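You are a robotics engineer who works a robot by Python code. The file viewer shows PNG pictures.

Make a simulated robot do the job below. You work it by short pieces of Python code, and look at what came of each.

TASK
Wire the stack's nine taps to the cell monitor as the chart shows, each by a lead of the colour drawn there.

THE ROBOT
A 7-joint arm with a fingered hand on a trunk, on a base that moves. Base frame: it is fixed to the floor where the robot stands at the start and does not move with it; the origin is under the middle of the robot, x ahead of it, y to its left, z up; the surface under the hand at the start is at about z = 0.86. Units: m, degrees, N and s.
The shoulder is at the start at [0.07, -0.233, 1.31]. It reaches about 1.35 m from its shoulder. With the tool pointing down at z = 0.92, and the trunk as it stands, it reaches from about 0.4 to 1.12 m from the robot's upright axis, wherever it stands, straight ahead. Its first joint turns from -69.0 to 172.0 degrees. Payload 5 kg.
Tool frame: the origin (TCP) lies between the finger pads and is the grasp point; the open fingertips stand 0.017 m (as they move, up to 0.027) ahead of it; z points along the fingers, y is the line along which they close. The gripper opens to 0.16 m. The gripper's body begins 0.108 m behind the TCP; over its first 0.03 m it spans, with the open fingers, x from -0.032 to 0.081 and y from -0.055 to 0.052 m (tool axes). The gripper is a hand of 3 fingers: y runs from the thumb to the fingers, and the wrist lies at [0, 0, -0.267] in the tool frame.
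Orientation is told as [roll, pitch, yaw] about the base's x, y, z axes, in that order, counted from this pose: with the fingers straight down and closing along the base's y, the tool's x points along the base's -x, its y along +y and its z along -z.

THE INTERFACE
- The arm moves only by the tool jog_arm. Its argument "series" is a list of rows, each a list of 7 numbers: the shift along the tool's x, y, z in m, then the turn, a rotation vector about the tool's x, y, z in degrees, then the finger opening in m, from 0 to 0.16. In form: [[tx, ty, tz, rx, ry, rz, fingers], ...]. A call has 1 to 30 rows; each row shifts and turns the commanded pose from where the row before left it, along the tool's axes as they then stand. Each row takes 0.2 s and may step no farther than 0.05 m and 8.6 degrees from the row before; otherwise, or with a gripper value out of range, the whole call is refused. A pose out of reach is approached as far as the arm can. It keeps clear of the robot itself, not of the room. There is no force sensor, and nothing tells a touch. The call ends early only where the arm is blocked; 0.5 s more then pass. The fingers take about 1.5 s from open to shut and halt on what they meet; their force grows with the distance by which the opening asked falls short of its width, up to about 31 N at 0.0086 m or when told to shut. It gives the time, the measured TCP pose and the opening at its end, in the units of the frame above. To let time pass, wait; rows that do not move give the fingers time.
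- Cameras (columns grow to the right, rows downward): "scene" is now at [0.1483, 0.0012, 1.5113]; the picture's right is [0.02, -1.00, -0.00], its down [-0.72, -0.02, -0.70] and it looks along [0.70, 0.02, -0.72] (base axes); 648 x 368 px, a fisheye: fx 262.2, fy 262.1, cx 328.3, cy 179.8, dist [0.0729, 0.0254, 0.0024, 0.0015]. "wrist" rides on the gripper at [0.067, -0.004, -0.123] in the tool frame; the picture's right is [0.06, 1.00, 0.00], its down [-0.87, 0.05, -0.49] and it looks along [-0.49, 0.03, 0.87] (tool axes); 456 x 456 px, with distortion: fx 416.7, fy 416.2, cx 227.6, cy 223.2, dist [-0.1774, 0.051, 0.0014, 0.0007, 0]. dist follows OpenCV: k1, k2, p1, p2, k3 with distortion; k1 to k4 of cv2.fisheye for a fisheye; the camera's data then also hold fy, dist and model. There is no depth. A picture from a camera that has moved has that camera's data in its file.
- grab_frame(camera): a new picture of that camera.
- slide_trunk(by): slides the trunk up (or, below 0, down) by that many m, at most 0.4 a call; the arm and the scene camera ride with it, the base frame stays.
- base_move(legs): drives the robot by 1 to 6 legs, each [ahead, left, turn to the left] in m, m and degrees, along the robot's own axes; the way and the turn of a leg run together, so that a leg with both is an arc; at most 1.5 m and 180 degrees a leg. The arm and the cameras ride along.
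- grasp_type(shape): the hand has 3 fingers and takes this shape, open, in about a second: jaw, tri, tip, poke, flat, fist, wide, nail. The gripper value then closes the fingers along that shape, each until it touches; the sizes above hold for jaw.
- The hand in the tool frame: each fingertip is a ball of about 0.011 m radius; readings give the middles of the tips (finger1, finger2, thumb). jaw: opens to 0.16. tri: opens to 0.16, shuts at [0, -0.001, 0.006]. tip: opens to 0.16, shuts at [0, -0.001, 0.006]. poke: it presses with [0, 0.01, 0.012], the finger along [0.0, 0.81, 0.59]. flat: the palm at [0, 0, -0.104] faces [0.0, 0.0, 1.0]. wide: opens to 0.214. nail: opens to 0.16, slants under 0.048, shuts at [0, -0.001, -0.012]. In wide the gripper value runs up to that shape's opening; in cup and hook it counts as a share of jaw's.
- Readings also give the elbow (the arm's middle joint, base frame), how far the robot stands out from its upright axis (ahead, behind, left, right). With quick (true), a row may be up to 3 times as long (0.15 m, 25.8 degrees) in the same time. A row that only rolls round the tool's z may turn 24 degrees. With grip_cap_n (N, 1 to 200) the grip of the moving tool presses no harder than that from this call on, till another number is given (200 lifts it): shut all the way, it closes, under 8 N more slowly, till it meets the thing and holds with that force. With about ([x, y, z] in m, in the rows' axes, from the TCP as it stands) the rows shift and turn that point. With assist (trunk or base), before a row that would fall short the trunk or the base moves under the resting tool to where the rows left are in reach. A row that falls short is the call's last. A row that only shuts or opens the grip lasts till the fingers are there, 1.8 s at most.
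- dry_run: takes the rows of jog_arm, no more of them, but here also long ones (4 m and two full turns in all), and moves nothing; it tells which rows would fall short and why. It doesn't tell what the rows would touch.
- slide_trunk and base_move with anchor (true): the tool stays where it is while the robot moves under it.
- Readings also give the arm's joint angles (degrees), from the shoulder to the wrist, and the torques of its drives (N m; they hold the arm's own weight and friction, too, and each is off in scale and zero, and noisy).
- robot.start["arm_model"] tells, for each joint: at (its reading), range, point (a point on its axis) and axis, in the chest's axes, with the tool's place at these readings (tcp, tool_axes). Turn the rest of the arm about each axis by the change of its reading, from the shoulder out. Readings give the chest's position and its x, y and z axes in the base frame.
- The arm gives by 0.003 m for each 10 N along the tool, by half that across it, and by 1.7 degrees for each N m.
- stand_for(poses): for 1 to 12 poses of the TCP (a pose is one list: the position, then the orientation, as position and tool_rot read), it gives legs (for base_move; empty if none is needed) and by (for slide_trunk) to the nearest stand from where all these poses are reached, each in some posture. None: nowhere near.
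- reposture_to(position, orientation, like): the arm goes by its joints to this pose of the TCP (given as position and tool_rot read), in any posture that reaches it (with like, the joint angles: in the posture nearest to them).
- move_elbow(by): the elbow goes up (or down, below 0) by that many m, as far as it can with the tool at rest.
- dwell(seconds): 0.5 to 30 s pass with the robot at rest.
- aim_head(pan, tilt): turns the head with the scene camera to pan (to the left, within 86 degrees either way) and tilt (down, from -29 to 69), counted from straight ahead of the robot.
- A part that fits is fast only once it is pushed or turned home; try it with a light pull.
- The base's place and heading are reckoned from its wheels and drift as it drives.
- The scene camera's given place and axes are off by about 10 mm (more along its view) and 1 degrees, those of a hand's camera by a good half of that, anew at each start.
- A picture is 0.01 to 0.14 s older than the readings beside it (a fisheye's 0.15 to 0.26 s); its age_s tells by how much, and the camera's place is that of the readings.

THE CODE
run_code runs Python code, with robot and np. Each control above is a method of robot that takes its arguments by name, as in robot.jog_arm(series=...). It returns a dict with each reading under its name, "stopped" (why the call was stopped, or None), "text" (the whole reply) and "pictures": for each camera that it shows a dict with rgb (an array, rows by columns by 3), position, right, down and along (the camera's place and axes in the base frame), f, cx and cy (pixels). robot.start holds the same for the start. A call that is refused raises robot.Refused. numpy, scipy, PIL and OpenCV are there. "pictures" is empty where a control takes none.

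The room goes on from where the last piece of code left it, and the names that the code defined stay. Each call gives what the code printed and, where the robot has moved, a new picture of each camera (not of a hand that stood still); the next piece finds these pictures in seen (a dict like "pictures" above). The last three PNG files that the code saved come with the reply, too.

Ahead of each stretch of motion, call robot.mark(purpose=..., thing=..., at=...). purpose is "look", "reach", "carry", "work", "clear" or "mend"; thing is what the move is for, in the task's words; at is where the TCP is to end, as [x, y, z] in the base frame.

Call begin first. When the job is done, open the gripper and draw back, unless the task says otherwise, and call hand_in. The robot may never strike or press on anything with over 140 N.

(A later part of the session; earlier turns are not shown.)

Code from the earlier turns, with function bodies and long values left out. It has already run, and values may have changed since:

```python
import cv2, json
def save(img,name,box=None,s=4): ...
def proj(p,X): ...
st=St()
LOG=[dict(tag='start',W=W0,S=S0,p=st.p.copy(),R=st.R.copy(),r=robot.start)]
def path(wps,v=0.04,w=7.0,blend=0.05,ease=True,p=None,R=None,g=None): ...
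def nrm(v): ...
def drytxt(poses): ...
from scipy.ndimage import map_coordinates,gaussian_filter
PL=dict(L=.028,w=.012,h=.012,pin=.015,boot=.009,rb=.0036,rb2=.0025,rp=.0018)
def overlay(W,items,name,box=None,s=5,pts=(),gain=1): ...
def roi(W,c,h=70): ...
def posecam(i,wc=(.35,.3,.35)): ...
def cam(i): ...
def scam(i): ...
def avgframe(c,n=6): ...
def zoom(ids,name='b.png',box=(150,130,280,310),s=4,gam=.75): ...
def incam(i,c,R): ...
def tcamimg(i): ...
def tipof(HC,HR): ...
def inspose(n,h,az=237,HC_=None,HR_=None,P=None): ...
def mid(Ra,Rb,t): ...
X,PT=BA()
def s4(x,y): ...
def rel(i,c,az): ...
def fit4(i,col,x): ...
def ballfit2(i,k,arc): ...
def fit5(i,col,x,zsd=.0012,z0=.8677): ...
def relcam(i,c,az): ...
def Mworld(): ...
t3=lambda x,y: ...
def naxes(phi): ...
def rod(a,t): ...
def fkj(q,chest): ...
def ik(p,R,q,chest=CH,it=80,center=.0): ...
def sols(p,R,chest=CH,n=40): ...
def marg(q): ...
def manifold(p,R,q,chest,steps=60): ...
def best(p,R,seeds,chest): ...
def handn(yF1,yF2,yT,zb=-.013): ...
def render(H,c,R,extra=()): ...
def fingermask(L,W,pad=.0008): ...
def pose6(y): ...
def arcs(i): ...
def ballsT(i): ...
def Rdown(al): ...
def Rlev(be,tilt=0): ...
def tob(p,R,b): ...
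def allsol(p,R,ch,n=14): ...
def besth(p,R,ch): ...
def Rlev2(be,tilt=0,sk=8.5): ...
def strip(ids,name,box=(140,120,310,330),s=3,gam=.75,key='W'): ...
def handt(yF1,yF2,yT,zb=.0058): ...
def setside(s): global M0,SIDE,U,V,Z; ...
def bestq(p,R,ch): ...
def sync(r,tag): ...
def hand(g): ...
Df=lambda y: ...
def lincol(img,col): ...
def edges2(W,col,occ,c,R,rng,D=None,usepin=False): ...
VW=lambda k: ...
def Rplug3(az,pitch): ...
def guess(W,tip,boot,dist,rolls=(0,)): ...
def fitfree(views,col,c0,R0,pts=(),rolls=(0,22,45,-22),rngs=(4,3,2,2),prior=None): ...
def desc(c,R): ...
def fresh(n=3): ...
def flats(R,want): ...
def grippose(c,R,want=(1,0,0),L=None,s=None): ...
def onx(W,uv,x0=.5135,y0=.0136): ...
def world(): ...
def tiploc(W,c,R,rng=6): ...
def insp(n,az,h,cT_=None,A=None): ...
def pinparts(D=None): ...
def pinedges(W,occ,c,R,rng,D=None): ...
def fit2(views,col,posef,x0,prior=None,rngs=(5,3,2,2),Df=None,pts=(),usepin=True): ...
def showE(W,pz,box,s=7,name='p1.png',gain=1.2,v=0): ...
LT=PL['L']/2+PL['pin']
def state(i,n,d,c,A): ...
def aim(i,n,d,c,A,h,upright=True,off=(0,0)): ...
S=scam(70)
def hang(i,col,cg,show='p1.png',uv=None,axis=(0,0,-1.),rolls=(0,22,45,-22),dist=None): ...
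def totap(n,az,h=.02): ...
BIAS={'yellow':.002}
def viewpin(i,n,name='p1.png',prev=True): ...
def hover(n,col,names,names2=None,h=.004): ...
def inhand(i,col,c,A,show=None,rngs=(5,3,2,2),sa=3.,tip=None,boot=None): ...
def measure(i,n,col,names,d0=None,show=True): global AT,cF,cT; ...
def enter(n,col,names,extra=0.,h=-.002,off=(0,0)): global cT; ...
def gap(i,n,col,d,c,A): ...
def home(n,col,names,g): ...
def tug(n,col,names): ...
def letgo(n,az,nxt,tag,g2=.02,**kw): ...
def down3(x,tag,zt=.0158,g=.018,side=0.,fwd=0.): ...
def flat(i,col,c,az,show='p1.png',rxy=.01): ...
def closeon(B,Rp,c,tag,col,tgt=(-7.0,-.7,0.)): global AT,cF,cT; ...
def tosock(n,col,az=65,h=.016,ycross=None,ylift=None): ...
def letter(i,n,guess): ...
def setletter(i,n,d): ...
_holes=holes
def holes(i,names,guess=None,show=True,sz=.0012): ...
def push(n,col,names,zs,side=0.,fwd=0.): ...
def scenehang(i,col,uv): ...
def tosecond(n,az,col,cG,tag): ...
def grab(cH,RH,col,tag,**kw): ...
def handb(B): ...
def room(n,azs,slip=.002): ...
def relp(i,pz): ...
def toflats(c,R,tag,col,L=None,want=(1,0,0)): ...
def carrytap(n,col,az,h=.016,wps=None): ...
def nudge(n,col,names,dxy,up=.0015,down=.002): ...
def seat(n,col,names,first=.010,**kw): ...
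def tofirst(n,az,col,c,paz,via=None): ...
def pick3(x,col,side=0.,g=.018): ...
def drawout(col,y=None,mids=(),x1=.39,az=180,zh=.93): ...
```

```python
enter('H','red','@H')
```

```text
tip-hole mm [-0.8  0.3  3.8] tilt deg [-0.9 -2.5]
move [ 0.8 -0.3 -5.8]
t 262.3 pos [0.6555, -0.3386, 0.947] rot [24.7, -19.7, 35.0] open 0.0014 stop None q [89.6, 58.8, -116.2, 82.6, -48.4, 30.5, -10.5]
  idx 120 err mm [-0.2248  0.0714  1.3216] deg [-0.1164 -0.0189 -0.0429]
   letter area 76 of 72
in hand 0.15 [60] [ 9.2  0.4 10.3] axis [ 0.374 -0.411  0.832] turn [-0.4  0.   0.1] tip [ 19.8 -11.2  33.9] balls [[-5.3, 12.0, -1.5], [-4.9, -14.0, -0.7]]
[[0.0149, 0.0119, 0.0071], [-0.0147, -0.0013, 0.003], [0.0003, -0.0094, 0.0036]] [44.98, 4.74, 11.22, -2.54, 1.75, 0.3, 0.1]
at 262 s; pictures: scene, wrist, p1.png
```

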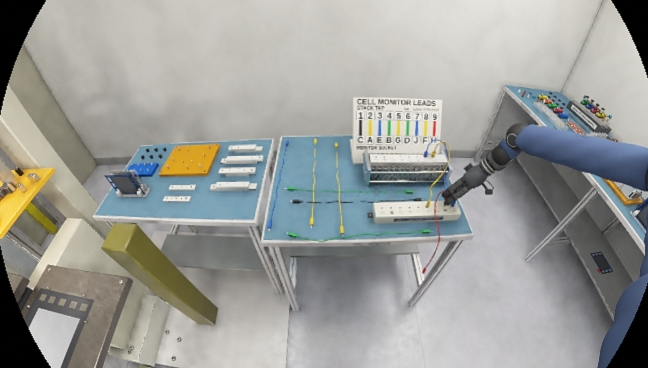

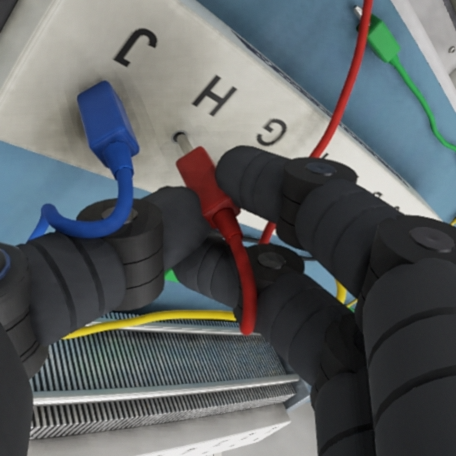

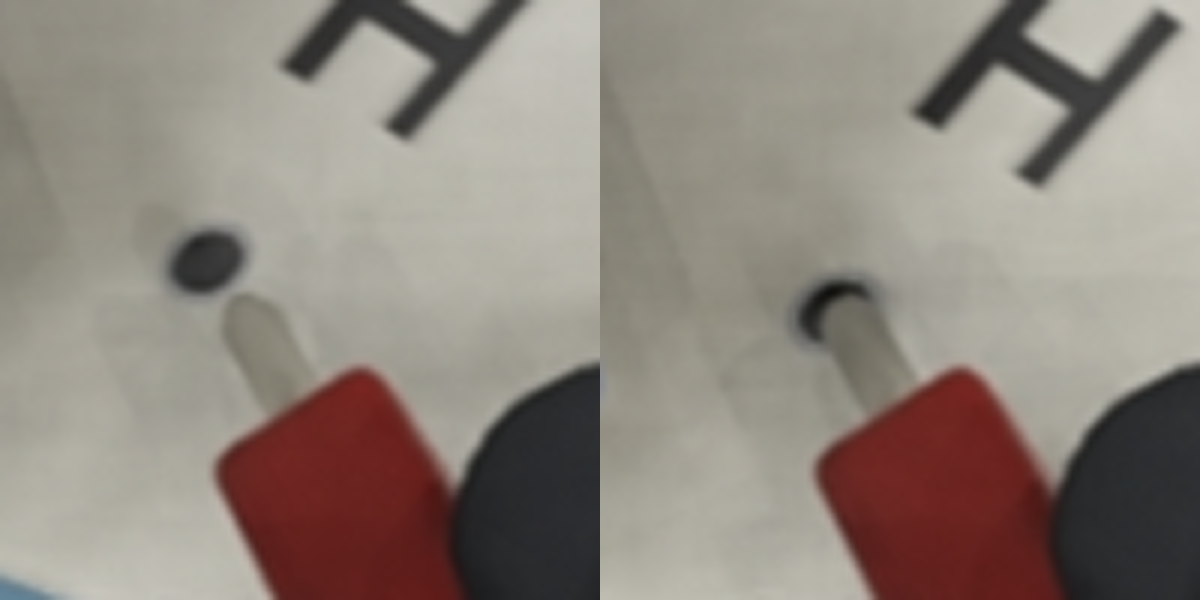

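```python
import inspect
print(len(LOG), st.p, st.g, st.q0)
from PIL import Image
r=robot.grab_frame(camera='wrist'); Image.fromarray(r['pictures']['wrist']['rgb']).resize((912,912),Image.LANCZOS).save('now_w.png')
r=robot.grab_frame(camera='scene'); Image.fromarray(r['pictures']['scene']['rgb']).resize((1296,736),Image.LANCZOS).save('now_s.png')
```

```text
save (img, name, box=None, s=4)
Kof (p)
Rcam (p)
undist (p, uv)
rays (p, uv)
onz (p, uv, z)
proj (p, X)
tri (obs)
s5 (x, y)
w2 (x, y)
s8 (x, y)
ortho (p, z, x0, x1, y0, y1, res=0.001)
rpy2R (r)
R2rpy (R)
rv (v)
mkrows (poses, p=None, R=None)
path (wps, v=0.04, w=7.0, blend=0.05, ease=True, p=None, R=None, g=None)
brief (r)
rec (r, tag)
run (poses, tag='', pic=True, **kw)
dry (poses)
snap (tag=None, cams=('wrist', 'scene'))
fk (q, chest=None)
_run (poses, tag='', **kw)
blob (img, uv, r=6)
f3 (x, y)
toolfromcam (W)
z5 (x0, y0, s=5)
C (x, y)
corr (W, c)
toolcam (c)
BA (verbose=True)
onx (W, uv, x0=0.5135, y0=0.0136)
nrm (v)
plugaxes (lean)
hand (g)
Rpick (az, lean)
Rins (az, lean, A=None)
boxd (P, c, h, R=array([[1., 0., 0.],
       [0., 1., 0.],
       [0., 0., 1.]]))
f (H, c, R, extra=())
tcp (M, R)
one (p, R, g=0.02)
Rz (a)
world ()
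clear (poses, show=True)
drytxt (poses)
go (wps, tag='', minclear=-1, **kw)
plugparts (D=None)
overlay (W, items, name, box=None, s=5, pts=(), gain=1)
colmap (img, col)
fingermask (L, W, pad=0.0008)
edgepts (W, cm, occ, c, R, rng, D=None)
fitplug (views, col, posef, x0, prior=None, rngs=(8, 5, 3, 2, 2), Df=None)
cam (i)
roi (W, c, h=70)
pf (x)
Df (y)
dirv (az)
pinchpt (c, az, back=0.0092)
tipuv (W, P, dirP, r=4)
ballfit (i, k, arc)
posecam (i, wc=(0.35, 0.3, 0.35))
plugobs (i, col, c, az, nm)
balls (i)
scam (i)
avgframe (c, n=6)
coarse (W, occ, col, c, az, rxy=0.008, raz=16, z=None)
locate (i, col, c, az, name='a.png', z=None, **kw)
zoom (ids, name='b.png', box=(150, 130, 280, 310), s=4, gam=0.75)
incam (i, c, R)
tcamimg (i)
tipof (HC, HR)
inspose (n, h, az=237, HC_=None, HR_=None, P=None)
mid (Ra, Rb, t)
s4 (x, y)
setside (s)
rel (i, c, az)
fit4 (i, col, x)
ballfit2 (i, k, arc)
fit5 (i, col, x, zsd=0.0012, z0=0.8677)
relcam (i, c, az)
Mworld ()
t3 (x, y)
naxes (phi)
rod (a, t)
fkj (q, chest)
ik (p, R, q, chest=array([0.004, 0.   , 1.309]), it=80, center=0.0)
sols (p, R, chest=array([0.004, 0.   , 1.309]), n=40)
marg (q)
manifold (p, R, q, chest, steps=60)
best (p, R, seeds, chest)
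handn (yF1, yF2, yT, zb=-0.013)
render (H, c, R, extra=())
pose6 (y)
_world ()
arcs (i)
ballsT (i)
relp (i, pz)
Rdown (al)
Rlev (be, tilt=0)
tob (p, R, b)
allsol (p, R, ch, n=14)
besth (p, R, ch)
Rlev2 (be, tilt=0, sk=8.5)
strip (ids, name, box=(140, 120, 310, 330), s=3, gam=0.75, key='W')
handt (yF1, yF2, yT, zb=0.0058)
bestq (p, R, ch)
sync (r, tag)
_hand_nail (g, g1=None)
lincol (img, col)
edges2 (W, col, occ, c, R, rng, D=None, usepin=False)
fit2 (views, col, posef, x0, prior=None, rngs=(5, 3, 2, 2), Df=None, pts=(), usepin=True)
VW (k)
Rplug3 (az, pitch)
guess (W, tip, boot, dist, rolls=(0,))
fitfree (views, col, c0, R0, pts=(), rolls=(0, 22, 45, -22), rngs=(4, 3, 2, 2), prior=None)
desc (c, R)
fresh (n=3)
flats (R, want)
grippose (c, R, want=(1, 0, 0), L=None, s=None)
_w1 ()
tiploc (W, c, R, rng=6)
insp (n, az, h, cT_=None, A=None)
inhand (i, col, c, A, show=None, rngs=(5, 3, 2, 2), sa=3.0, tip=None, boot=None)
holes (i, names, guess=None, show=True, sz=0.0007)
pinparts (D=None)
pinedges (W, occ, c, R, rng, D=None)
showE (W, pz, box, s=7, name='p1.png', gain=1.2, v=0)
state (i, n, d, c, A)
aim (i, n, d, c, A, h, upright=True, off=(0, 0))
gap (i, n, col, d, c, A)
hang (i, col, cg, show='p1.png', uv=None, axis=(0, 0, -1.0), rolls=(0, 22, 45, -22), dist=None)
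toflats (c, R, tag, col, L=None, want=(1, 0, 0))
closeon (B, Rp, c, tag, col, tgt=(-7.0, -0.7, 0.0))
totap (n, az, h=0.02)
measure (i, n, col, names, d0=None, show=True)
viewpin (i, n, name='p1.png', prev=True)
hover (n, col, names, names2=None, h=0.004)
enter (n, col, names, extra=0.0, h=-0.002, off=(0, 0))
push (n, col, names, zs, side=0.0, fwd=0.0)
home (n, col, names, g)
tug (n, col, names)
letgo (n, az, nxt, tag, g2=0.02, **kw)
flat (i, col, c, az, show='p1.png', rxy=0.01)
p2 (y)
pfn (x, D_=None, c_=array([ 0.5034, -0.2377,  0.6141]), R_=array([[-0.0389,  0.0316,  0.9987],
       [-0.0296,  0.999 , -0.0328],
       [-0.9988, -0.0309, -0.0379]]))
rs (v)
down3 (x, tag, zt=0.0158, g=0.018, side=0.0, fwd=0.0)
drawout (col, y=None, mids=(), x1=0.39, az=180, zh=0.93)
tosock (n, col, az=65, h=0.016, ycross=None, ylift=None)
letter (i, n, guess)
setletter (i, n, d)
_holes (i, names, guess=None, show=True, sz=0.0007)
scenehang (i, col, uv)
tosecond (n, az, col, cG, tag)
grab (cH, RH, col, tag, **kw)
handb (B)
room (n, azs, slip=0.002)
carrytap (n, col, az, h=0.016, wps=None)
nudge (n, col, names, dxy, up=0.0015, down=0.002)
tofirst (n, az, col, c, paz, via=None)
pick3 (x, col, side=0.0, g=0.018)
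121 [ 0.6557 -0.3387  0.9457] 0 -5.2
at 262 s; pictures: now_w.png, now_s.png
```

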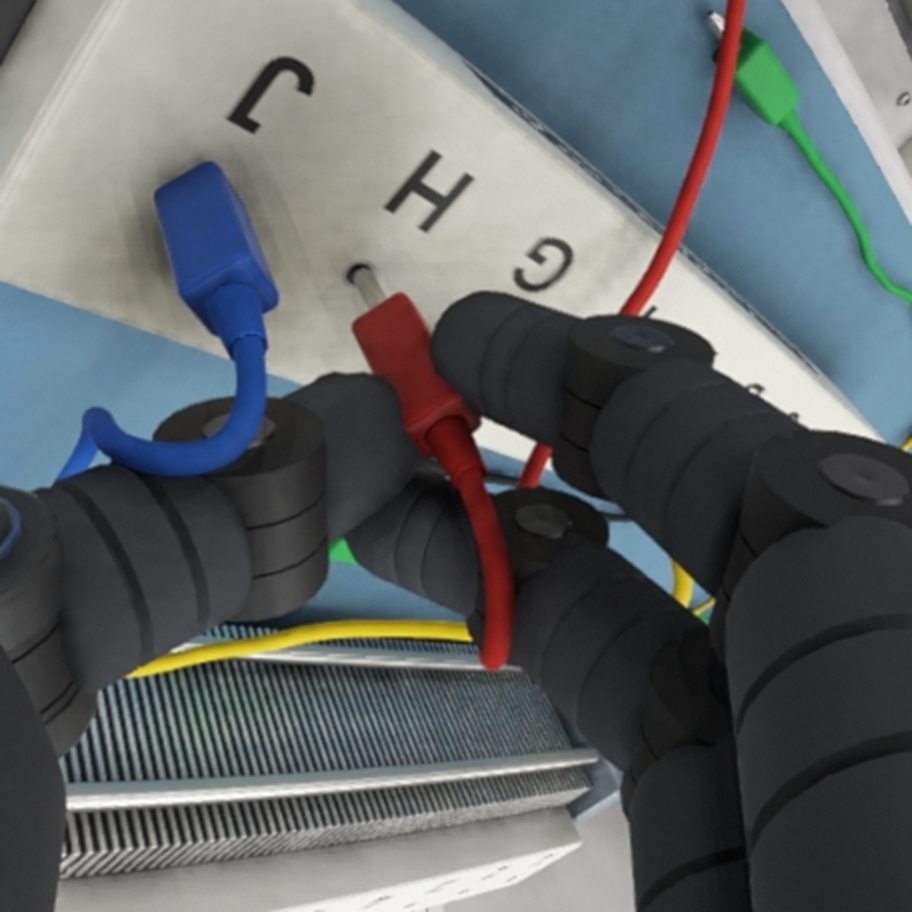

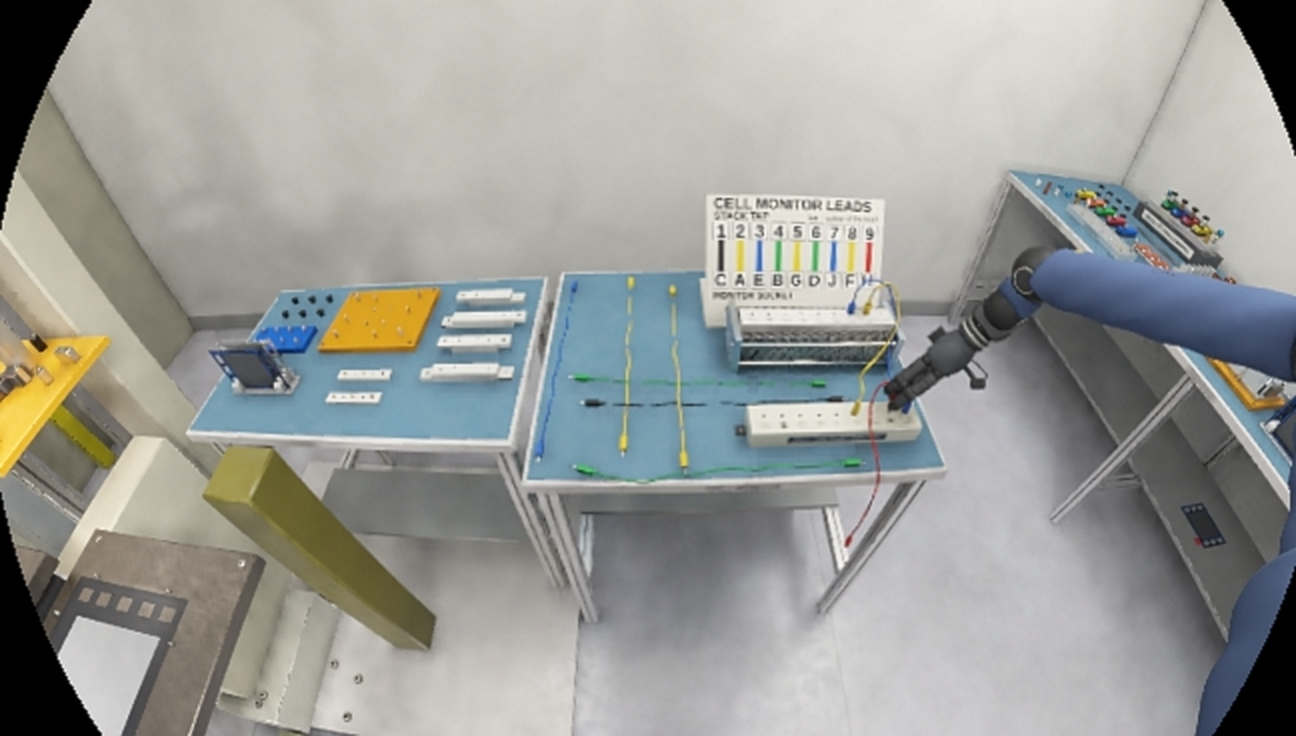

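```python
robot.mark(purpose="work",thing="the red plug into socket H",at=list(st.p-[0,0,.016]))
g=seat('H','red','@H',first=.011,side=-.0003);print(g)
```

```text
t 263.3 pos [0.6558, -0.3391, 0.9377] rot [24.9, -19.7, 35.2] open 0.0014 stop None q [88.7, 58.2, -116.7, 81.6, -47.3, 30.7, -10.7]
  idx 121 err mm [-0.1935 -0.2951  3.0216] deg [0.0377 0.0892 0.2246]
   letter area 78 of 72
[[0.0148, 0.0145, 0.0066], [-0.0144, 0.0001, 0.0023], [0.0003, -0.0094, 0.0036]] [41.94, 3.44, 9.03, -1.43, 1.71, -0.03, 0.24]
gap mm 7.4 tilt [0.6 0. ] lat [-0.6  0.1] 0.11 [34] 15
t 264.4 pos [0.6567, -0.3404, 0.9288] rot [25.0, -19.7, 35.2] open 0.0023 stop None q [87.7, 57.6, -116.6, 80.2, -46.8, 31.3, -11.3]
  idx 122 err mm [ 0.7065 -1.5951  9.1836] deg [0.1147 0.1433 0.2584]
   letter area 92 of 72
[[0.0156, 0.0147, 0.0073], [-0.0152, 0.001, 0.0017], [0.0004, -0.0078, 0.0012]] [28.33, 1.81, 1.37, -0.67, 1.06, -2.02, 0.2]
gap mm 0.6 tilt [0.7 0.4] lat [-2.3 -0.1] 0.1 [30] 13
t 265.3 pos [0.6566, -0.3406, 0.9299] rot [24.7, -19.7, 35.2] open 0.002 stop None q [88.0, 58.1, -116.4, 81.2, -47.1, 30.5, -11.0]
  idx 123 err mm [ 0.6065 -1.7951 -0.4   ] deg [-0.1163 -0.0191  0.1571]
   letter area 87 of 72
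[44.58, 3.31, 11.01, -0.89, 1.83, 1.26, 0.36]
gap mm 0.7 tilt [0.8 0.3] lat [-1.5 -0.1] 0.14 [34] 14
0.0006594566321170247
at 265 s; pictures: scene, wrist, p2.png, p1.png
```

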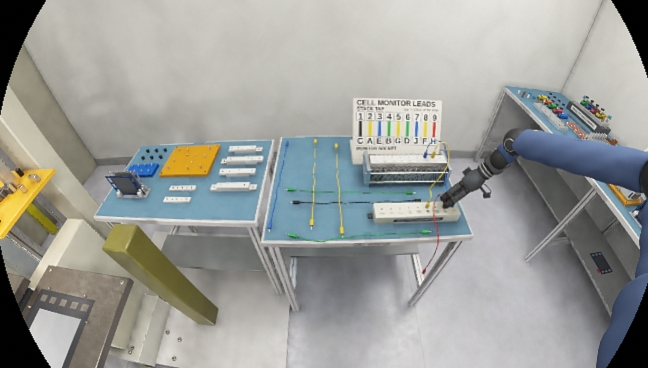

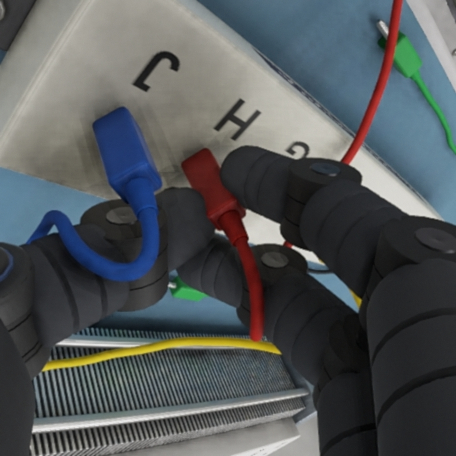

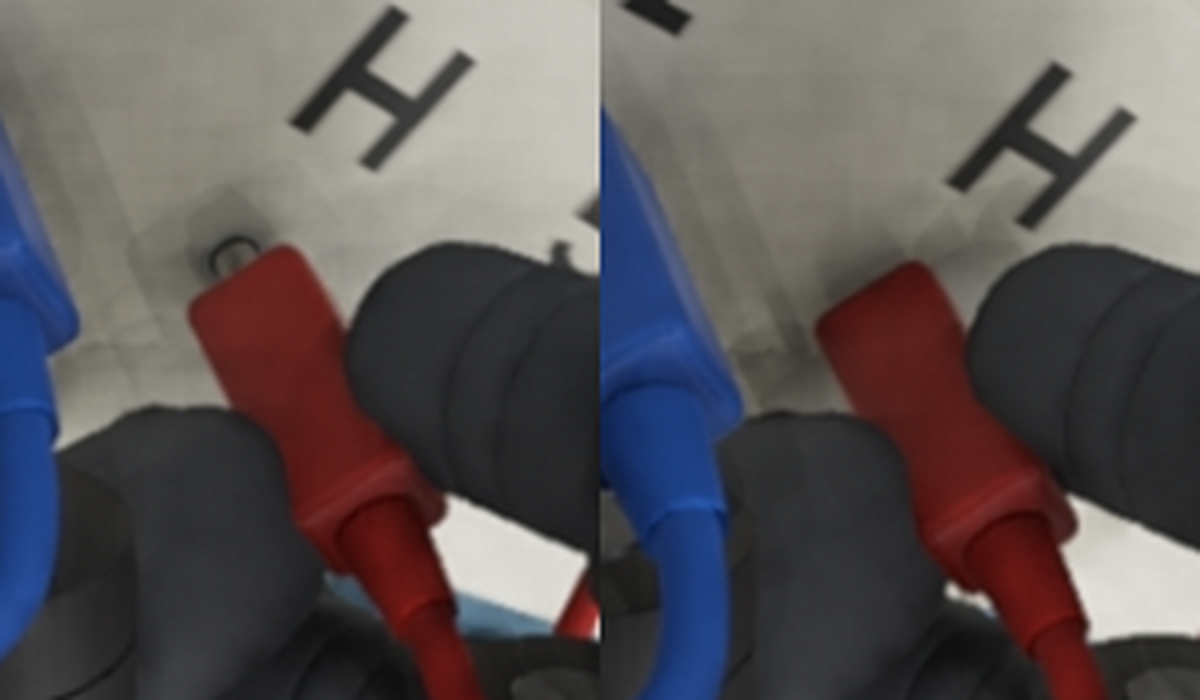

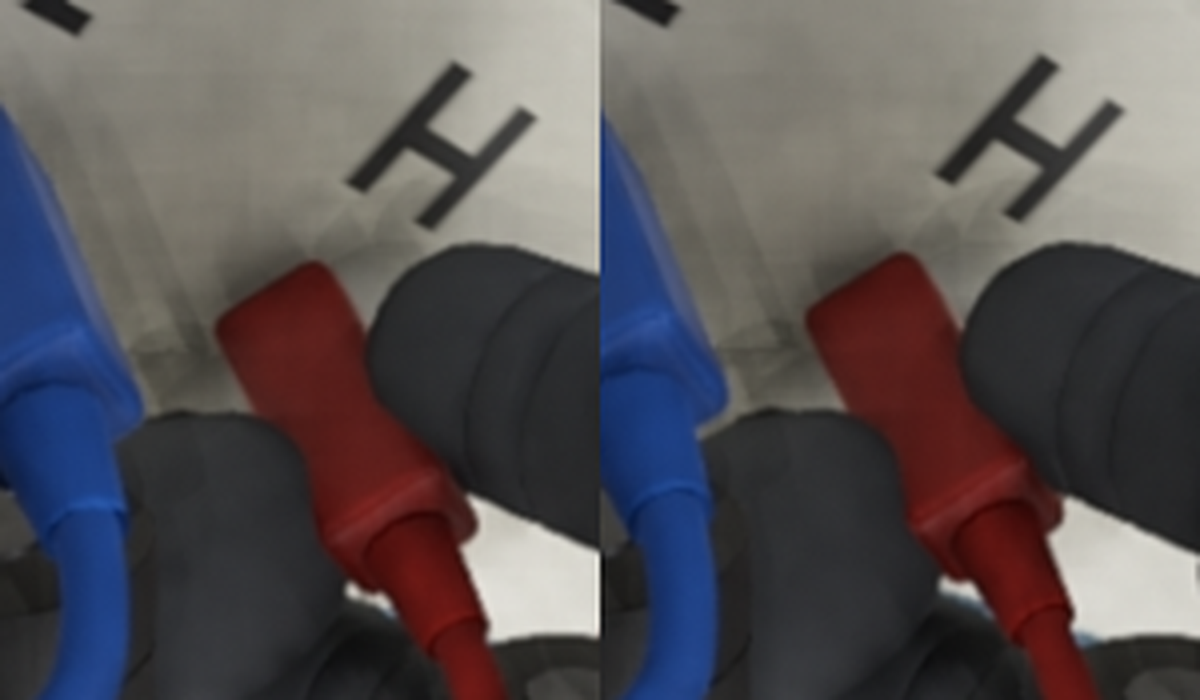

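```python
def patch(i,c,half=.013,res=.0002):
    W=cam(i);g=W['rgb'].astype(float).mean(2);s=np.arange(-half,half+1e-9,res);X,Y=np.meshgrid(s,s)
    P=np.c_[X.ravel()+c[0],Y.ravel()+c[1],np.full(X.size,c[2])];uv=np.clip(proj(W,P),0,455)
    v=map_coordinates(g,[uv[:,1],uv[:,0]],order=1).reshape(X.shape).astype(np.float32)
    occ=fingermask(LOG[i],None,.001);ok=~occ[np.round(uv[:,1]).astype(int),np.round(uv[:,0]).astype(int)].reshape(X.shape)
    bg=cv2.GaussianBlur(cv2.morphologyEx(v,cv2.MORPH_CLOSE,cv2.getStructuringElement(cv2.MORPH_ELLIPSE,(19,19))),(0,0),2)
    return np.clip((1-v/bg-.12)/.5,0,1)*ok
def letter(i,n,guess):
    c=np.array([guess[0],guess[1],PT[n][2]],float);s=np.arange(-.011,.011+1e-9,.0002);X,Y=np.meshgrid(s,s)
    for it in range(3):
        w=patch(i,c,.011);lab=cv2.connectedComponents((w>.3).astype(np.uint8))[1];k=np.argmax(np.bincount(lab.ravel())[1:])+1
        w=w*cv2.dilate((lab==k).astype(np.uint8),np.ones((5,5)));c[:2]+=[(X*w).sum()/w.sum(),(Y*w).sum()/w.sum()]
    st.lw=w;return c,w.sum()*.04
ims=[]
for i in range(118,124):
    c,a=letter(i,'H',PT['H']+st.loff+st.d);ims.append(st.lw);print(i,LOG[i]['tag'] if 'tag' in LOG[i] else '',np.round((c-PT['H'])*1e3,2),round(a,1))
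Image.fromarray((np.concatenate(ims,1)*255).astype(np.uint8)).resize((111*6*2,222)).save('p3.png')
print(st.d,st.loff)
for i in (118,119):
    print(holes(i,'H',st.d,show=True,sz=.0003)[0])
```

```text
118 toH [-20.24  -0.13   0.  ] 65.2
119 Hhov [-20.11  -0.8    0.  ] 68.7
120 Hin [-19.89  -0.51   0.  ] 69.9
121 Hpush [-20.45  -1.86   0.  ] 71.0
122 Hpush [-20.86  -1.15   0.  ] 72.4
123 Hpull [-20.62  -0.43   0.  ] 72.9
[ 0.0005 -0.      0.    ] [-0.0206 -0.0005 -0.    ]
   H [158.1 105.1] area 98 contrast 95
  offset mm [0.48 0.46 0.  ] res [[-0.0, -0.0]]
[0.0005 0.0005 0.    ]
   H [173.8 128.3] area 99 contrast 112
  offset mm [ 0.54 -0.05  0.  ] res [[0.0, -0.0]]
[ 0.0005 -0.      0.    ]
at 265 s; pictures: p3.png
```

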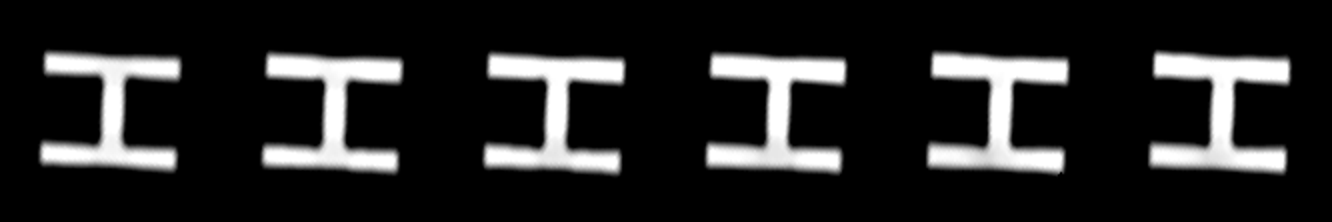

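```python
setletter(119,'H',holes(119,'H',st.d,show=False,sz=.0003)[0])
for i in (121,122,123):
    d,_=holes(i,'@H',st.d);print(i,np.round(d*1e3,2));g,c_,A_=gap(i,'H','red',d,*st.cA)
    _,p,R=posecam(i);print('   centre above panel',np.round(((p+R@c_)-PT['H']-d)*1e3,2),PL)
```

```text
letter at [-20.6  -0.8   0. ] area 69
   letter area 71 of 69
121 [ 0.2  -1.11  0.  ]
gap mm 7.0 tilt [0.5 0. ] lat [-0.4 -0. ] 0.1 [34] 15
   centre above panel [-0.29  0.15 20.11] {'L': 0.0263, 'w': 0.0112, 'h': 0.0112, 'pin': 0.016, 'boot': 0.0098, 'rb': 0.0042, 'rb2': 0.0029, 'rp': 0.0018}
   letter area 72 of 69
122 [-0.21 -0.4   0.  ]
gap mm 0.4 tilt [0.6 0.4] lat [-0.3 -0.1] 0.11 [30] 13
   centre above panel [-0.13  0.04 13.58] {'L': 0.0263, 'w': 0.0112, 'h': 0.0112, 'pin': 0.016, 'boot': 0.0098, 'rb': 0.0042, 'rb2': 0.0029, 'rp': 0.0018}
   letter area 73 of 69
123 [0.03 0.33 0.  ]
gap mm 0.4 tilt [0.6 0.2] lat [-0.3 -0.1] 0.11 [34] 14
   centre above panel [-0.17  0.05 13.54] {'L': 0.0263, 'w': 0.0112, 'h': 0.0112, 'pin': 0.016, 'boot': 0.0098, 'rb': 0.0042, 'rb2': 0.0029, 'rp': 0.0018}
at 265 s; pictures: none, as the robot has not moved
```

```python
for i,L in enumerate(LOG):
    t=L.get('tag','')
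    if any(s in t for s in('push','pull','in')) and i>60:
        print(i,t,np.round((L['p']-L['pc'])*1e3,1),np.round(L['p'][2],4),L['r']['joint torques'][:4],np.round(np.array(L['r']['fingertips'])[[0,2],2]*1e3,1))
```

```text
69 Fpull [ 2.  -1.   0.1] 0.93 [46.57, 4.87, 11.7, -0.05] [6.7 1.9]
77 8in [0.7 1.  0.8] 1.011 [58.98, 1.76, 10.41, -3.09] [5.7 2.8]
78 8push [ 0.5 -0.6  3. ] 1.0022 [53.1, 1.09, 8.85, -4.82] [5.7 2.8]
79 8push [0.2 0.1 8.3] 0.9941 [41.89, -1.15, 3.45, -0.68] [5.9 1.5]
80 8pull [ 1.4 -0.3 -0.2] 0.9954 [61.58, 1.21, 9.63, -5.34] [5.9 1.5]
93 Jin [ 1.2 -0.4 -0.1] 0.9449 [44.5, 2.9, 11.25, -2.48] [7.3 3.7]
94 Jpush [ 0.9 -1.6  3.6] 0.9376 [40.9, 4.24, 8.91, -3.48] [6.6 2.3]
95 Jpush [ 2.5 -2.   8.8] 0.9297 [30.59, 0.66, 3.2, -3.47] [7.1 1. ]
96 Jpull [ 2.3 -1.5 -0.5] 0.9307 [44.27, 3.74, 10.99, -1.64] [7.1 1.9]
103 7in [ 1.2 -1.1  2.1] 1.0098 [58.46, 1.17, 8.33, -3.77] [6.9 2.6]
105 7push [0.9 0.5 2.9] 0.9996 [53.5, 3.1, 8.51, -3.08] [6.9 1.8]
106 7push [-1.4 -0.   9.1] 0.9925 [41.56, 2.39, 3.37, -3.93] [6.4 1.4]
107 7pull [ 0.8  0.9 -1. ] 0.993 [58.19, 3.9, 9.02, -5.64] [6.4 1.6]
120 Hin [-0.2  0.1  1.3] 0.947 [44.98, 4.74, 11.22, -2.54] [7.1 3.6]
121 Hpush [-0.2 -0.3  3. ] 0.9377 [41.94, 3.44, 9.03, -1.43] [6.6 3.6]
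122 Hpush [ 0.7 -1.6  9.2] 0.9288 [28.33, 1.81, 1.37, -0.67] [7.3 1.2]
123 Hpull [ 0.6 -1.8 -0.4] 0.9299 [44.58, 3.31, 11.01, -0.89] [7.3 2.4]
at 265 s; pictures: none, as the robot has not moved
```

```python
cG=scenehang(len(LOG)-1,'red',(423,271))
cH,RH=tosecond('H',71,'red',cG,'r1pre2')
```

```text
hanging plug near [[424. 271.]] [ 0.5086 -0.312   0.6165]
t 267.4 pos [0.6458, -0.373, 0.9759] rot [24.8, -19.8, 35.1] open 0.0341 stop None q [91.8, 61.5, -116.3, 82.5, -51.7, 32.0, -13.4]
  idx 124 err mm [ 1.8962 -0.1116  0.6549] deg [ 0.0181 -0.0468  0.0909]
rows 15 clear: {'mon': (np.float64(38.4), 1, 3), 'pJ': (np.float64(13.3), 0, 3), 'pH': (np.float64(38.7), 0, 3)}
t 271.5 pos [0.4564, -0.3171, 0.6574] rot [19.7, -29.6, -31.7] open 0.0372 stop None q [54.2, 61.7, -122.2, 103.6, 12.8, -37.9, 33.7]
  idx 125 err mm [ 0.1915 -1.0013  0.8152] deg [0.0182 0.0119 0.2219]
   (0.13, [70]) c [ 0.5031 -0.3086  0.6214] droop 79.7 az 343.4 left [ 0.1   0.99 -0.03]
   (0.13, [70]) c [ 0.5009 -0.3085  0.6228] droop 78.4 az 343.4 left [ 0.12  0.99 -0.03]
   (0.13, [70]) c [ 0.5017 -0.3086  0.6224] droop 80.0 az 341.5 left [ 0.12  0.99 -0.03]
at 272 s; pictures: scene, wrist, p2.png, p1.png
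```

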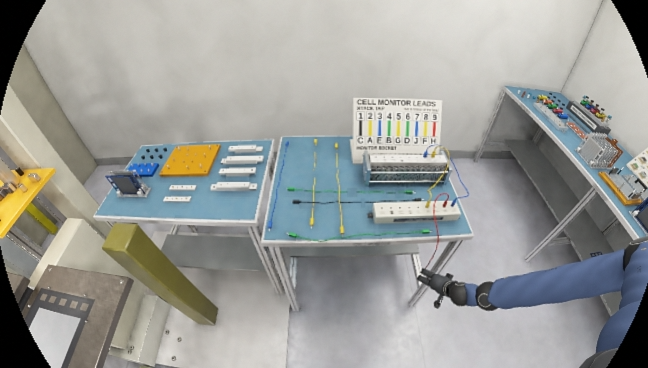

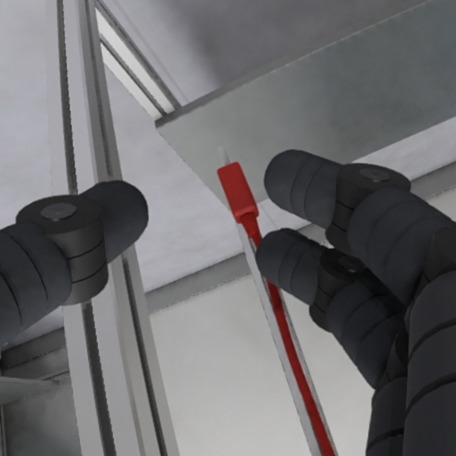

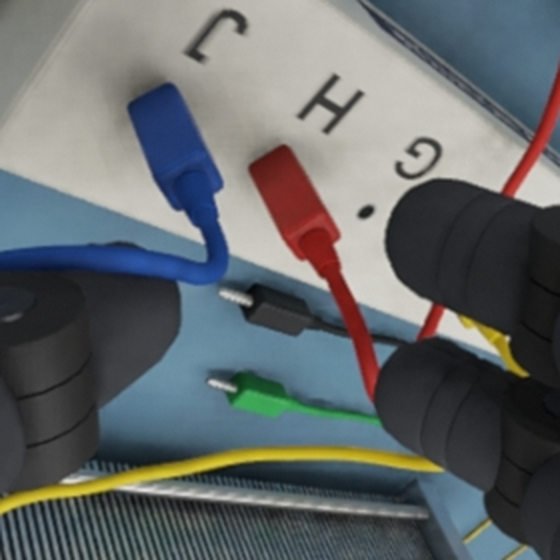

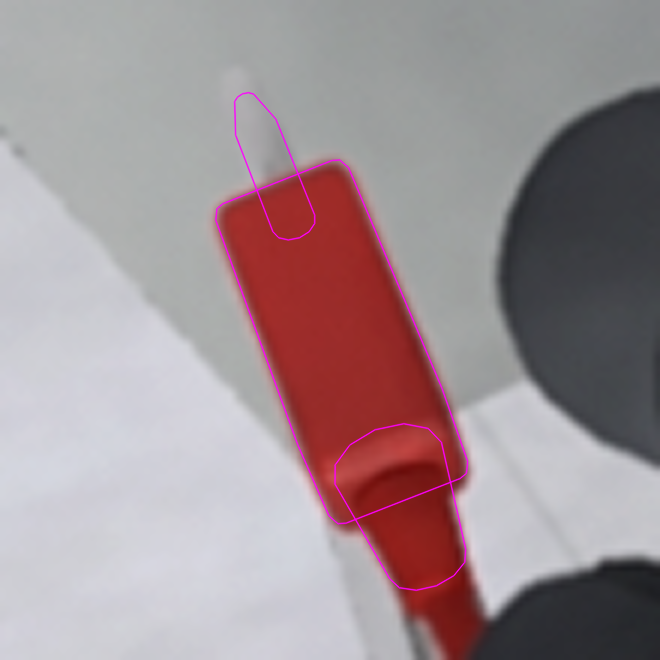

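```python
i=len(LOG)-1;W=cam(i);print(roi(W,cH,55))
```

```text
(np.int64(181), np.int64(135), np.int64(291), np.int64(245))
at 272 s; pictures: none, as the robot has not moved
```

```python
def refit(i,col,c,R,tip=None,sa=6.,rolls=(0,15,-15),show='p1.png'):
    W,occ=VW(i);pts=[(0,np.array([LT,0,0]),np.array(tip,float),.35)] if tip is not None else ()
    pr=lambda c_,R_:np.r_[(c_-c)/.03,np.degrees(R_[:2,0])/sa]
    a=np.array([0,0,-1.]);t=nrm(R[:,2]-a*(a@R[:,2]));Rg=np.array([a,np.cross(t,a),t]).T;out=[]
    for dd in(0,.008,-.008): out+=fitfree([(W,occ)],col,c+nrm(c-W['position'])*dd,Rg,pts=pts,rolls=rolls,rngs=(5,4,3,3,2,2),prior=pr)
    out.sort(key=lambda a:a[0])
    for a_ in out[:4]: print('  ',a_[1:3],desc(a_[3],flats(a_[4],np.array([1.,0,0]))))
    c,R=out[0][3],flats(out[0][4],np.array([1.,0,0]))
    if show: overlay(W,[(c,R)],show,roi(W,c,55),6,gain=1.2)
    return c,R
cH2,RH2=refit(i,'red',cH,RH,tip=(181+233/6-.5,135+67/6-.5))
```

```text
(0.12, [73]) c [ 0.5046 -0.3089  0.6212] droop 87.8 az 270.4 left [ 0.14  0.99 -0.04]
   (0.12, [73]) c [ 0.5046 -0.3089  0.6212] droop 87.8 az 270.4 left [ 0.14  0.99 -0.04]
   (0.13, [74]) c [ 0.5048 -0.3089  0.621 ] droop 87.8 az 263.9 left [ 0.15  0.99 -0.04]
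   (0.17, [73]) c [ 0.5034 -0.3086  0.622 ] droop 87.9 az 289.1 left [ 0.1   0.99 -0.03]
at 272 s; pictures: p1.png
```

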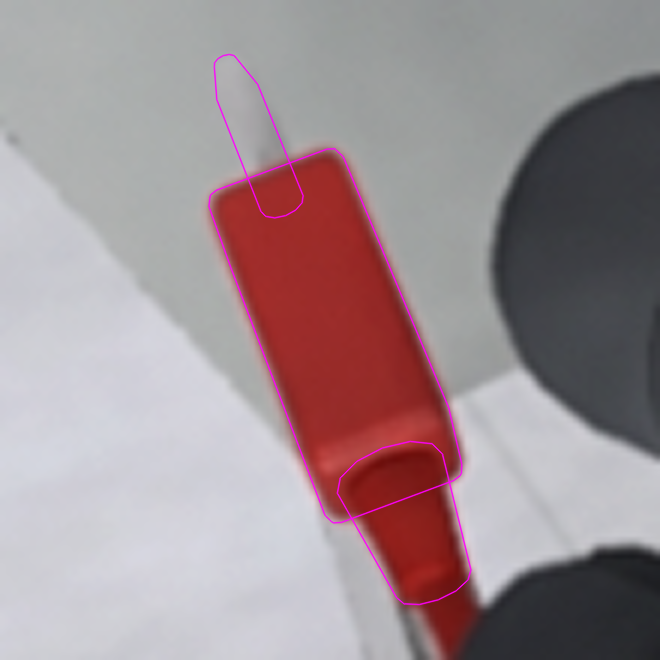

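```python
cH2=cH2+nrm(cH2-W['position'])*.003
st.q0=-6
robot.mark(purpose="reach",thing="the red lead's other plug",at=list(grippose(cH2,RH2)[0]))
c1,R1,B=grab(cH2,RH2,'red','r1b')
```

```text
rows 5 clear: {}
t 273.5 pos [0.5096, -0.3124, 0.6342] rot [17.3, -30.9, -38.8] open 0.0372 stop None q [53.5, 56.2, -117.7, 98.1, 5.3, -44.3, 44.1]
  idx 126 err mm [ 0.1974 -1.3581 -0.6435] deg [-0.1724  0.3444  0.2208]
(0.12, [134]) c [ 0.5065 -0.3078  0.619 ] droop 87.9 az 243.2 left [ 0.1   0.99 -0.03]
[[-10.9, 28.7, 8.1], [-2.7, -30.3, -5.2]]
shift [-0.2  0.1 -1.5]
t 275.5 pos [0.5085, -0.312, 0.636] rot [17.3, -30.9, -38.8] open 0.002 stop None q [53.4, 56.3, -117.7, 98.4, 5.5, -44.5, 43.9]
  idx 127 err mm [ 0.5289 -1.1925  0.9368] deg [-0.1724  0.3444  0.2208]
[[0.0152, 0.0149, 0.0065], [-0.0153, 0.001, 0.0024], [-0.0005, -0.0089, 0.0032]]
in hand 0.11 [71] [11.  1. 10.] axis [ 0.388 -0.422  0.82 ] turn [ 1.6 -0.2 -0.1] tip [ 22.  -11.   33.2] balls [[-7.1, 13.2, 0.8], [-5.9, -15.5, 0.5]]
at 275 s; pictures: scene, wrist, p2.png, p1.png
```

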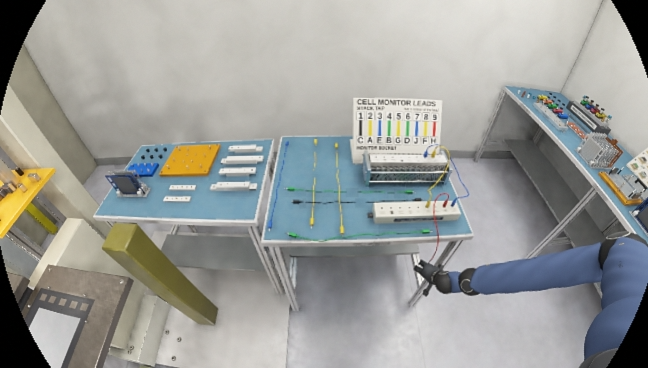

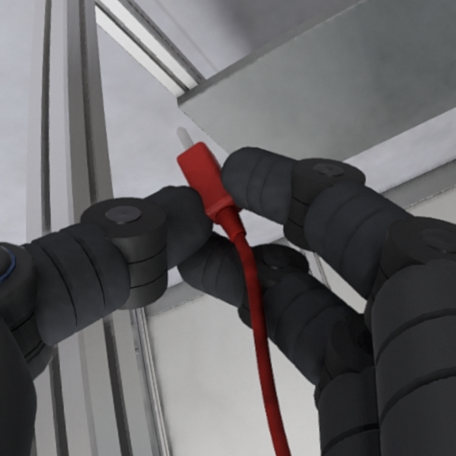

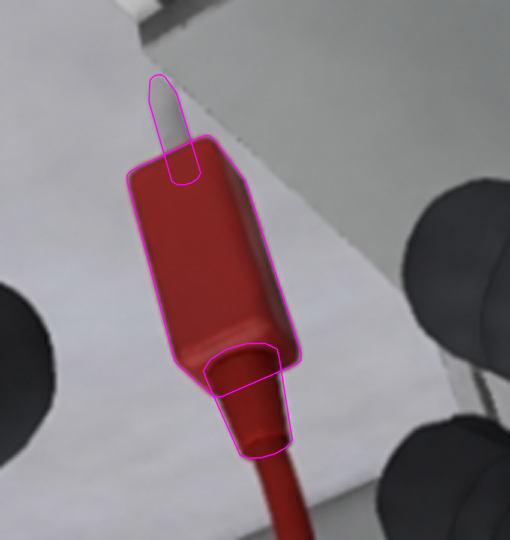

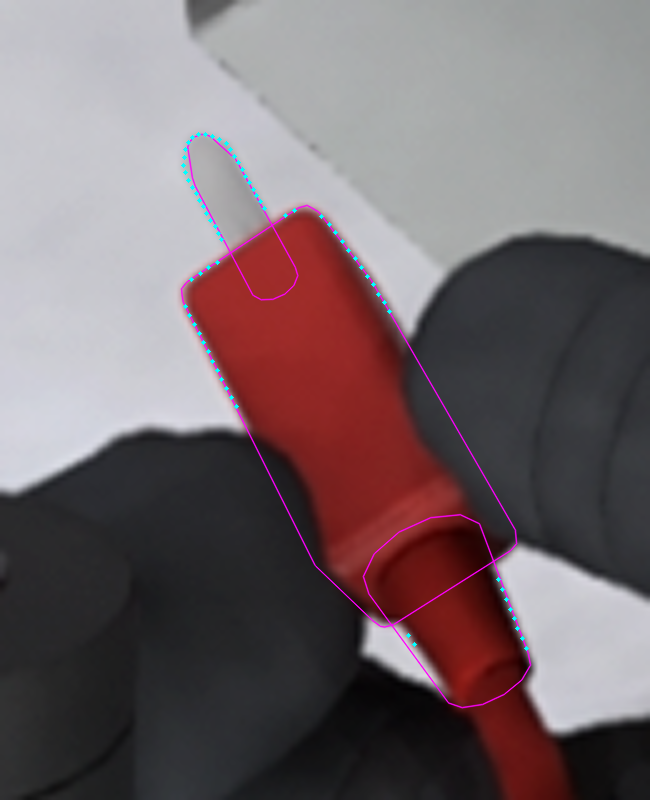

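```python
st.q0=-6.5
S=avgframe('scene');save(S['rgb'],'p1.png',(390,115,490,225),9)
room('9',[35,50,65,80,270,285,300,315,330])
for az in (35,50,65,285,300,315):
    p,R=insp('9',az,.016);print(az,np.round(p,3),'tool z',np.round(R[:,2],2),'cam',np.round(p+R@[.067,-.004,-.123],3),drytxt(path(totap('9',az,.016),v=.037,w=6,blend=.04))[:150])
print([ (i,L['tag']) for i,L in enumerate(LOG) if i>98])
```

```text
Traceback (most recent call last):
  File "code155", line 2, in <module>
    S=avgframe('scene');save(S['rgb'],'p1.png',(390,115,490,225),9)
                             ~^^^^^^^
IndexError: only integers, slices (`:`), ellipsis (`...`), numpy.newaxis (`None`) and integer or boolean arrays are valid indices
at 275 s; pictures: none, as the robot has not moved
```

```python
S=avgframe('scene');save(S,'p1.png',(390,115,490,225),9)
room('9',[35,50,65,80,270,285,300,315,330])
for az in (35,50,65,285,300,315):
    p,R=insp('9',az,.016);print(az,np.round(p,3),'tool z',np.round(R[:,2],2),'cam',np.round(p+R@[.067,-.004,-.123],3),drytxt(path(totap('9',az,.016),v=.037,w=6,blend=.04))[:150])
print([ (i,L['tag']) for i,L in enumerate(LOG) if i>98])
```

```text
Traceback (most recent call last):
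  File "code156", line 1, in <module>
    S=avgframe('scene');save(S,'p1.png',(390,115,490,225),9)
                        ~~~~^^^^^^^^^^^^^^^^^^^^^^^^^^^^^^^^
  File "code1", line 13, in save
    Image.fromarray(cv2.resize(img,None,fx=s,fy=s,interpolation=cv2.INTER_CUBIC)).save(name)
    ~~~~~~~~~~~~~~~^^^^^^^^^^^^^^^^^^^^^^^^^^^^^^^^^^^^^^^^^^^^^^^^^^^^^^^^^^^^^^
TypeError: Cannot handle this data type: (1, 1, 3), <f8
at 275 s; pictures: none, as the robot has not moved
```

```python
save(S.astype(np.uint8),'p1.png',(390,115,490,225),9)
room('9',[35,50,65,80,270,285,300,315,330])
for az in (35,50,65,285,300,315):
    p,R=insp('9',az,.016);print(az,np.round(p,3),'tool z',np.round(R[:,2],2),'cam',np.round(p+R@[.067,-.004,-.123],3),drytxt(path(totap('9',az,.016),v=.037,w=6,blend=.04))[:150])
print([ (i,L['tag']) for i,L in enumerate(LOG) if i>98])
```

```text
35 {'panel': [7, 4, 2], '8': [5, 4, 4], '7': [34, 34, 33]}
50 {'panel': [7, 4, 2], '8': [10, 9, 8], '7': [40, 40, 36]}
65 {'panel': [7, 4, 2], '8': [14, 10, 4], '7': [47, 41, 35]}
80 {'panel': [7, 4, 2], '8': [14, 8, 1], '7': [46, 40, 34]}
270 {'panel': [7, 4, 2], '8': [15, 16, 18], '7': [37, 37, 38]}
285 {'panel': [7, 4, 2], '8': [19, 19, 20], '7': [49, 50, 52]}
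300 {'panel': [7, 4, 2], '8': [15, 15, 15], '7': [44, 44, 45]}
315 {'panel': [7, 4, 2], '8': [10, 10, 10], '7': [38, 38, 39]}
330 {'panel': [7, 4, 2], '8': [4, 5, 5], '7': [33, 33, 33]}
35 [ 0.874 -0.37   1.03 ] tool z [ 0.37  0.44 -0.82] cam [ 0.767 -0.424  1.103] every row is in reach
50 [ 0.875 -0.369  1.03 ] tool z [ 0.25  0.52 -0.82] cam [ 0.786 -0.448  1.103] every row is in reach
65 [ 0.876 -0.367  1.03 ] tool z [ 0.1   0.56 -0.82] cam [ 0.811 -0.467  1.103] every row is in reach
285 [ 0.861 -0.366  1.03 ] tool z [ 0.28 -0.5  -0.82] cam [ 0.847 -0.248  1.103] every row is in reach
300 [ 0.862 -0.368  1.03 ] tool z [ 0.4  -0.41 -0.82] cam [ 0.818 -0.257  1.103] every row is in reach
315 [ 0.863 -0.37   1.03 ] tool z [ 0.49 -0.29 -0.82] cam [ 0.792 -0.274  1.103] every row is in reach
[(99, 'b1bat'), (100, 'b1bclose'), (101, 'to7'), (102, '7hov'), (103, '7in'), (104, '7nudge'), (105, '7push'), (106, '7push'), (107, '7pull'), (108, '7rel'), (109, 'pre'), (110, 'reddown'), (111, 'redclose'), (112, 'out'), (113, 'rel'), (114, 'settle'), (115, 'r1at'), (116, 'r1close'), (117, 'toH'), (118, 'toH'), (119, 'Hhov'), (120, 'Hin'), (121, 'Hpush'), (122, 'Hpush'), (123, 'Hpull'), (124, 'Hrel'), (125, 'r1pre2'), (126, 'r1bat'), (127, 'r1bclose')]
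at 275 s; pictures: scene, wrist, p1.png
```

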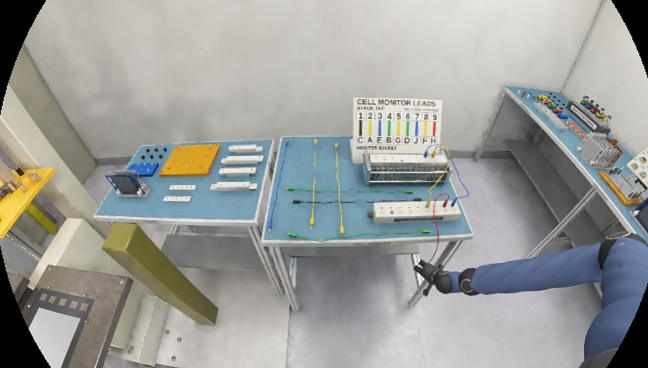

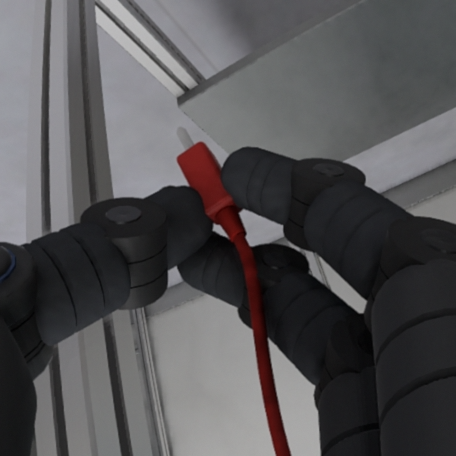

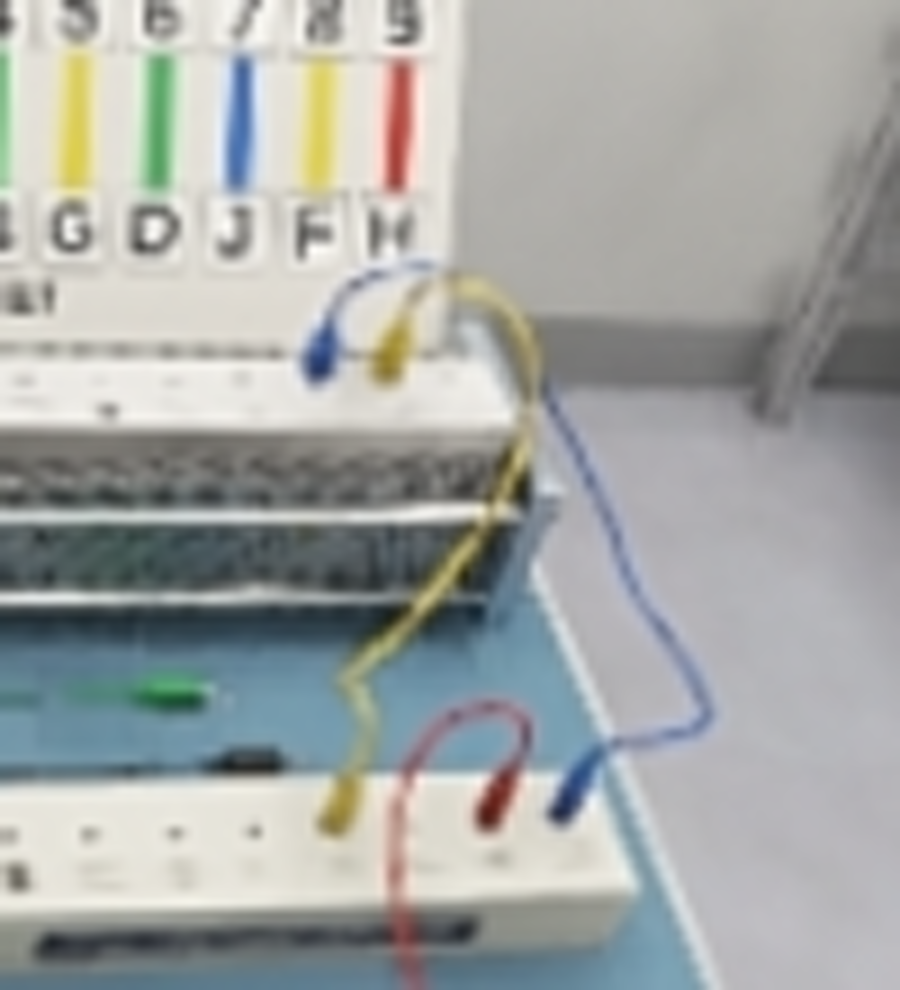

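```python
line=[PT['9']+[0,0,z] for z in np.arange(0,.091,.01)]
ims=[overlay(cam(k),[],None,None,1.5,pts=line) for k in (101,107,108,118)]
Image.fromarray(np.concatenate([np.concatenate(ims[:2],1),np.concatenate(ims[2:],1)],0)).save('p1.png')
Sc=scam(127);Sc=dict(Sc);Sc['rgb']=S.astype(np.uint8)
overlay(Sc,[],'p2.png',(400,130,480,190),12,pts=line+[PT['8']+[0,0,z] for z in np.arange(0,.091,.01)])
print(Sc['position'])
```

```text
[0.0175 0.0911 1.6743]
at 275 s; pictures: p1.png, p2.png
```

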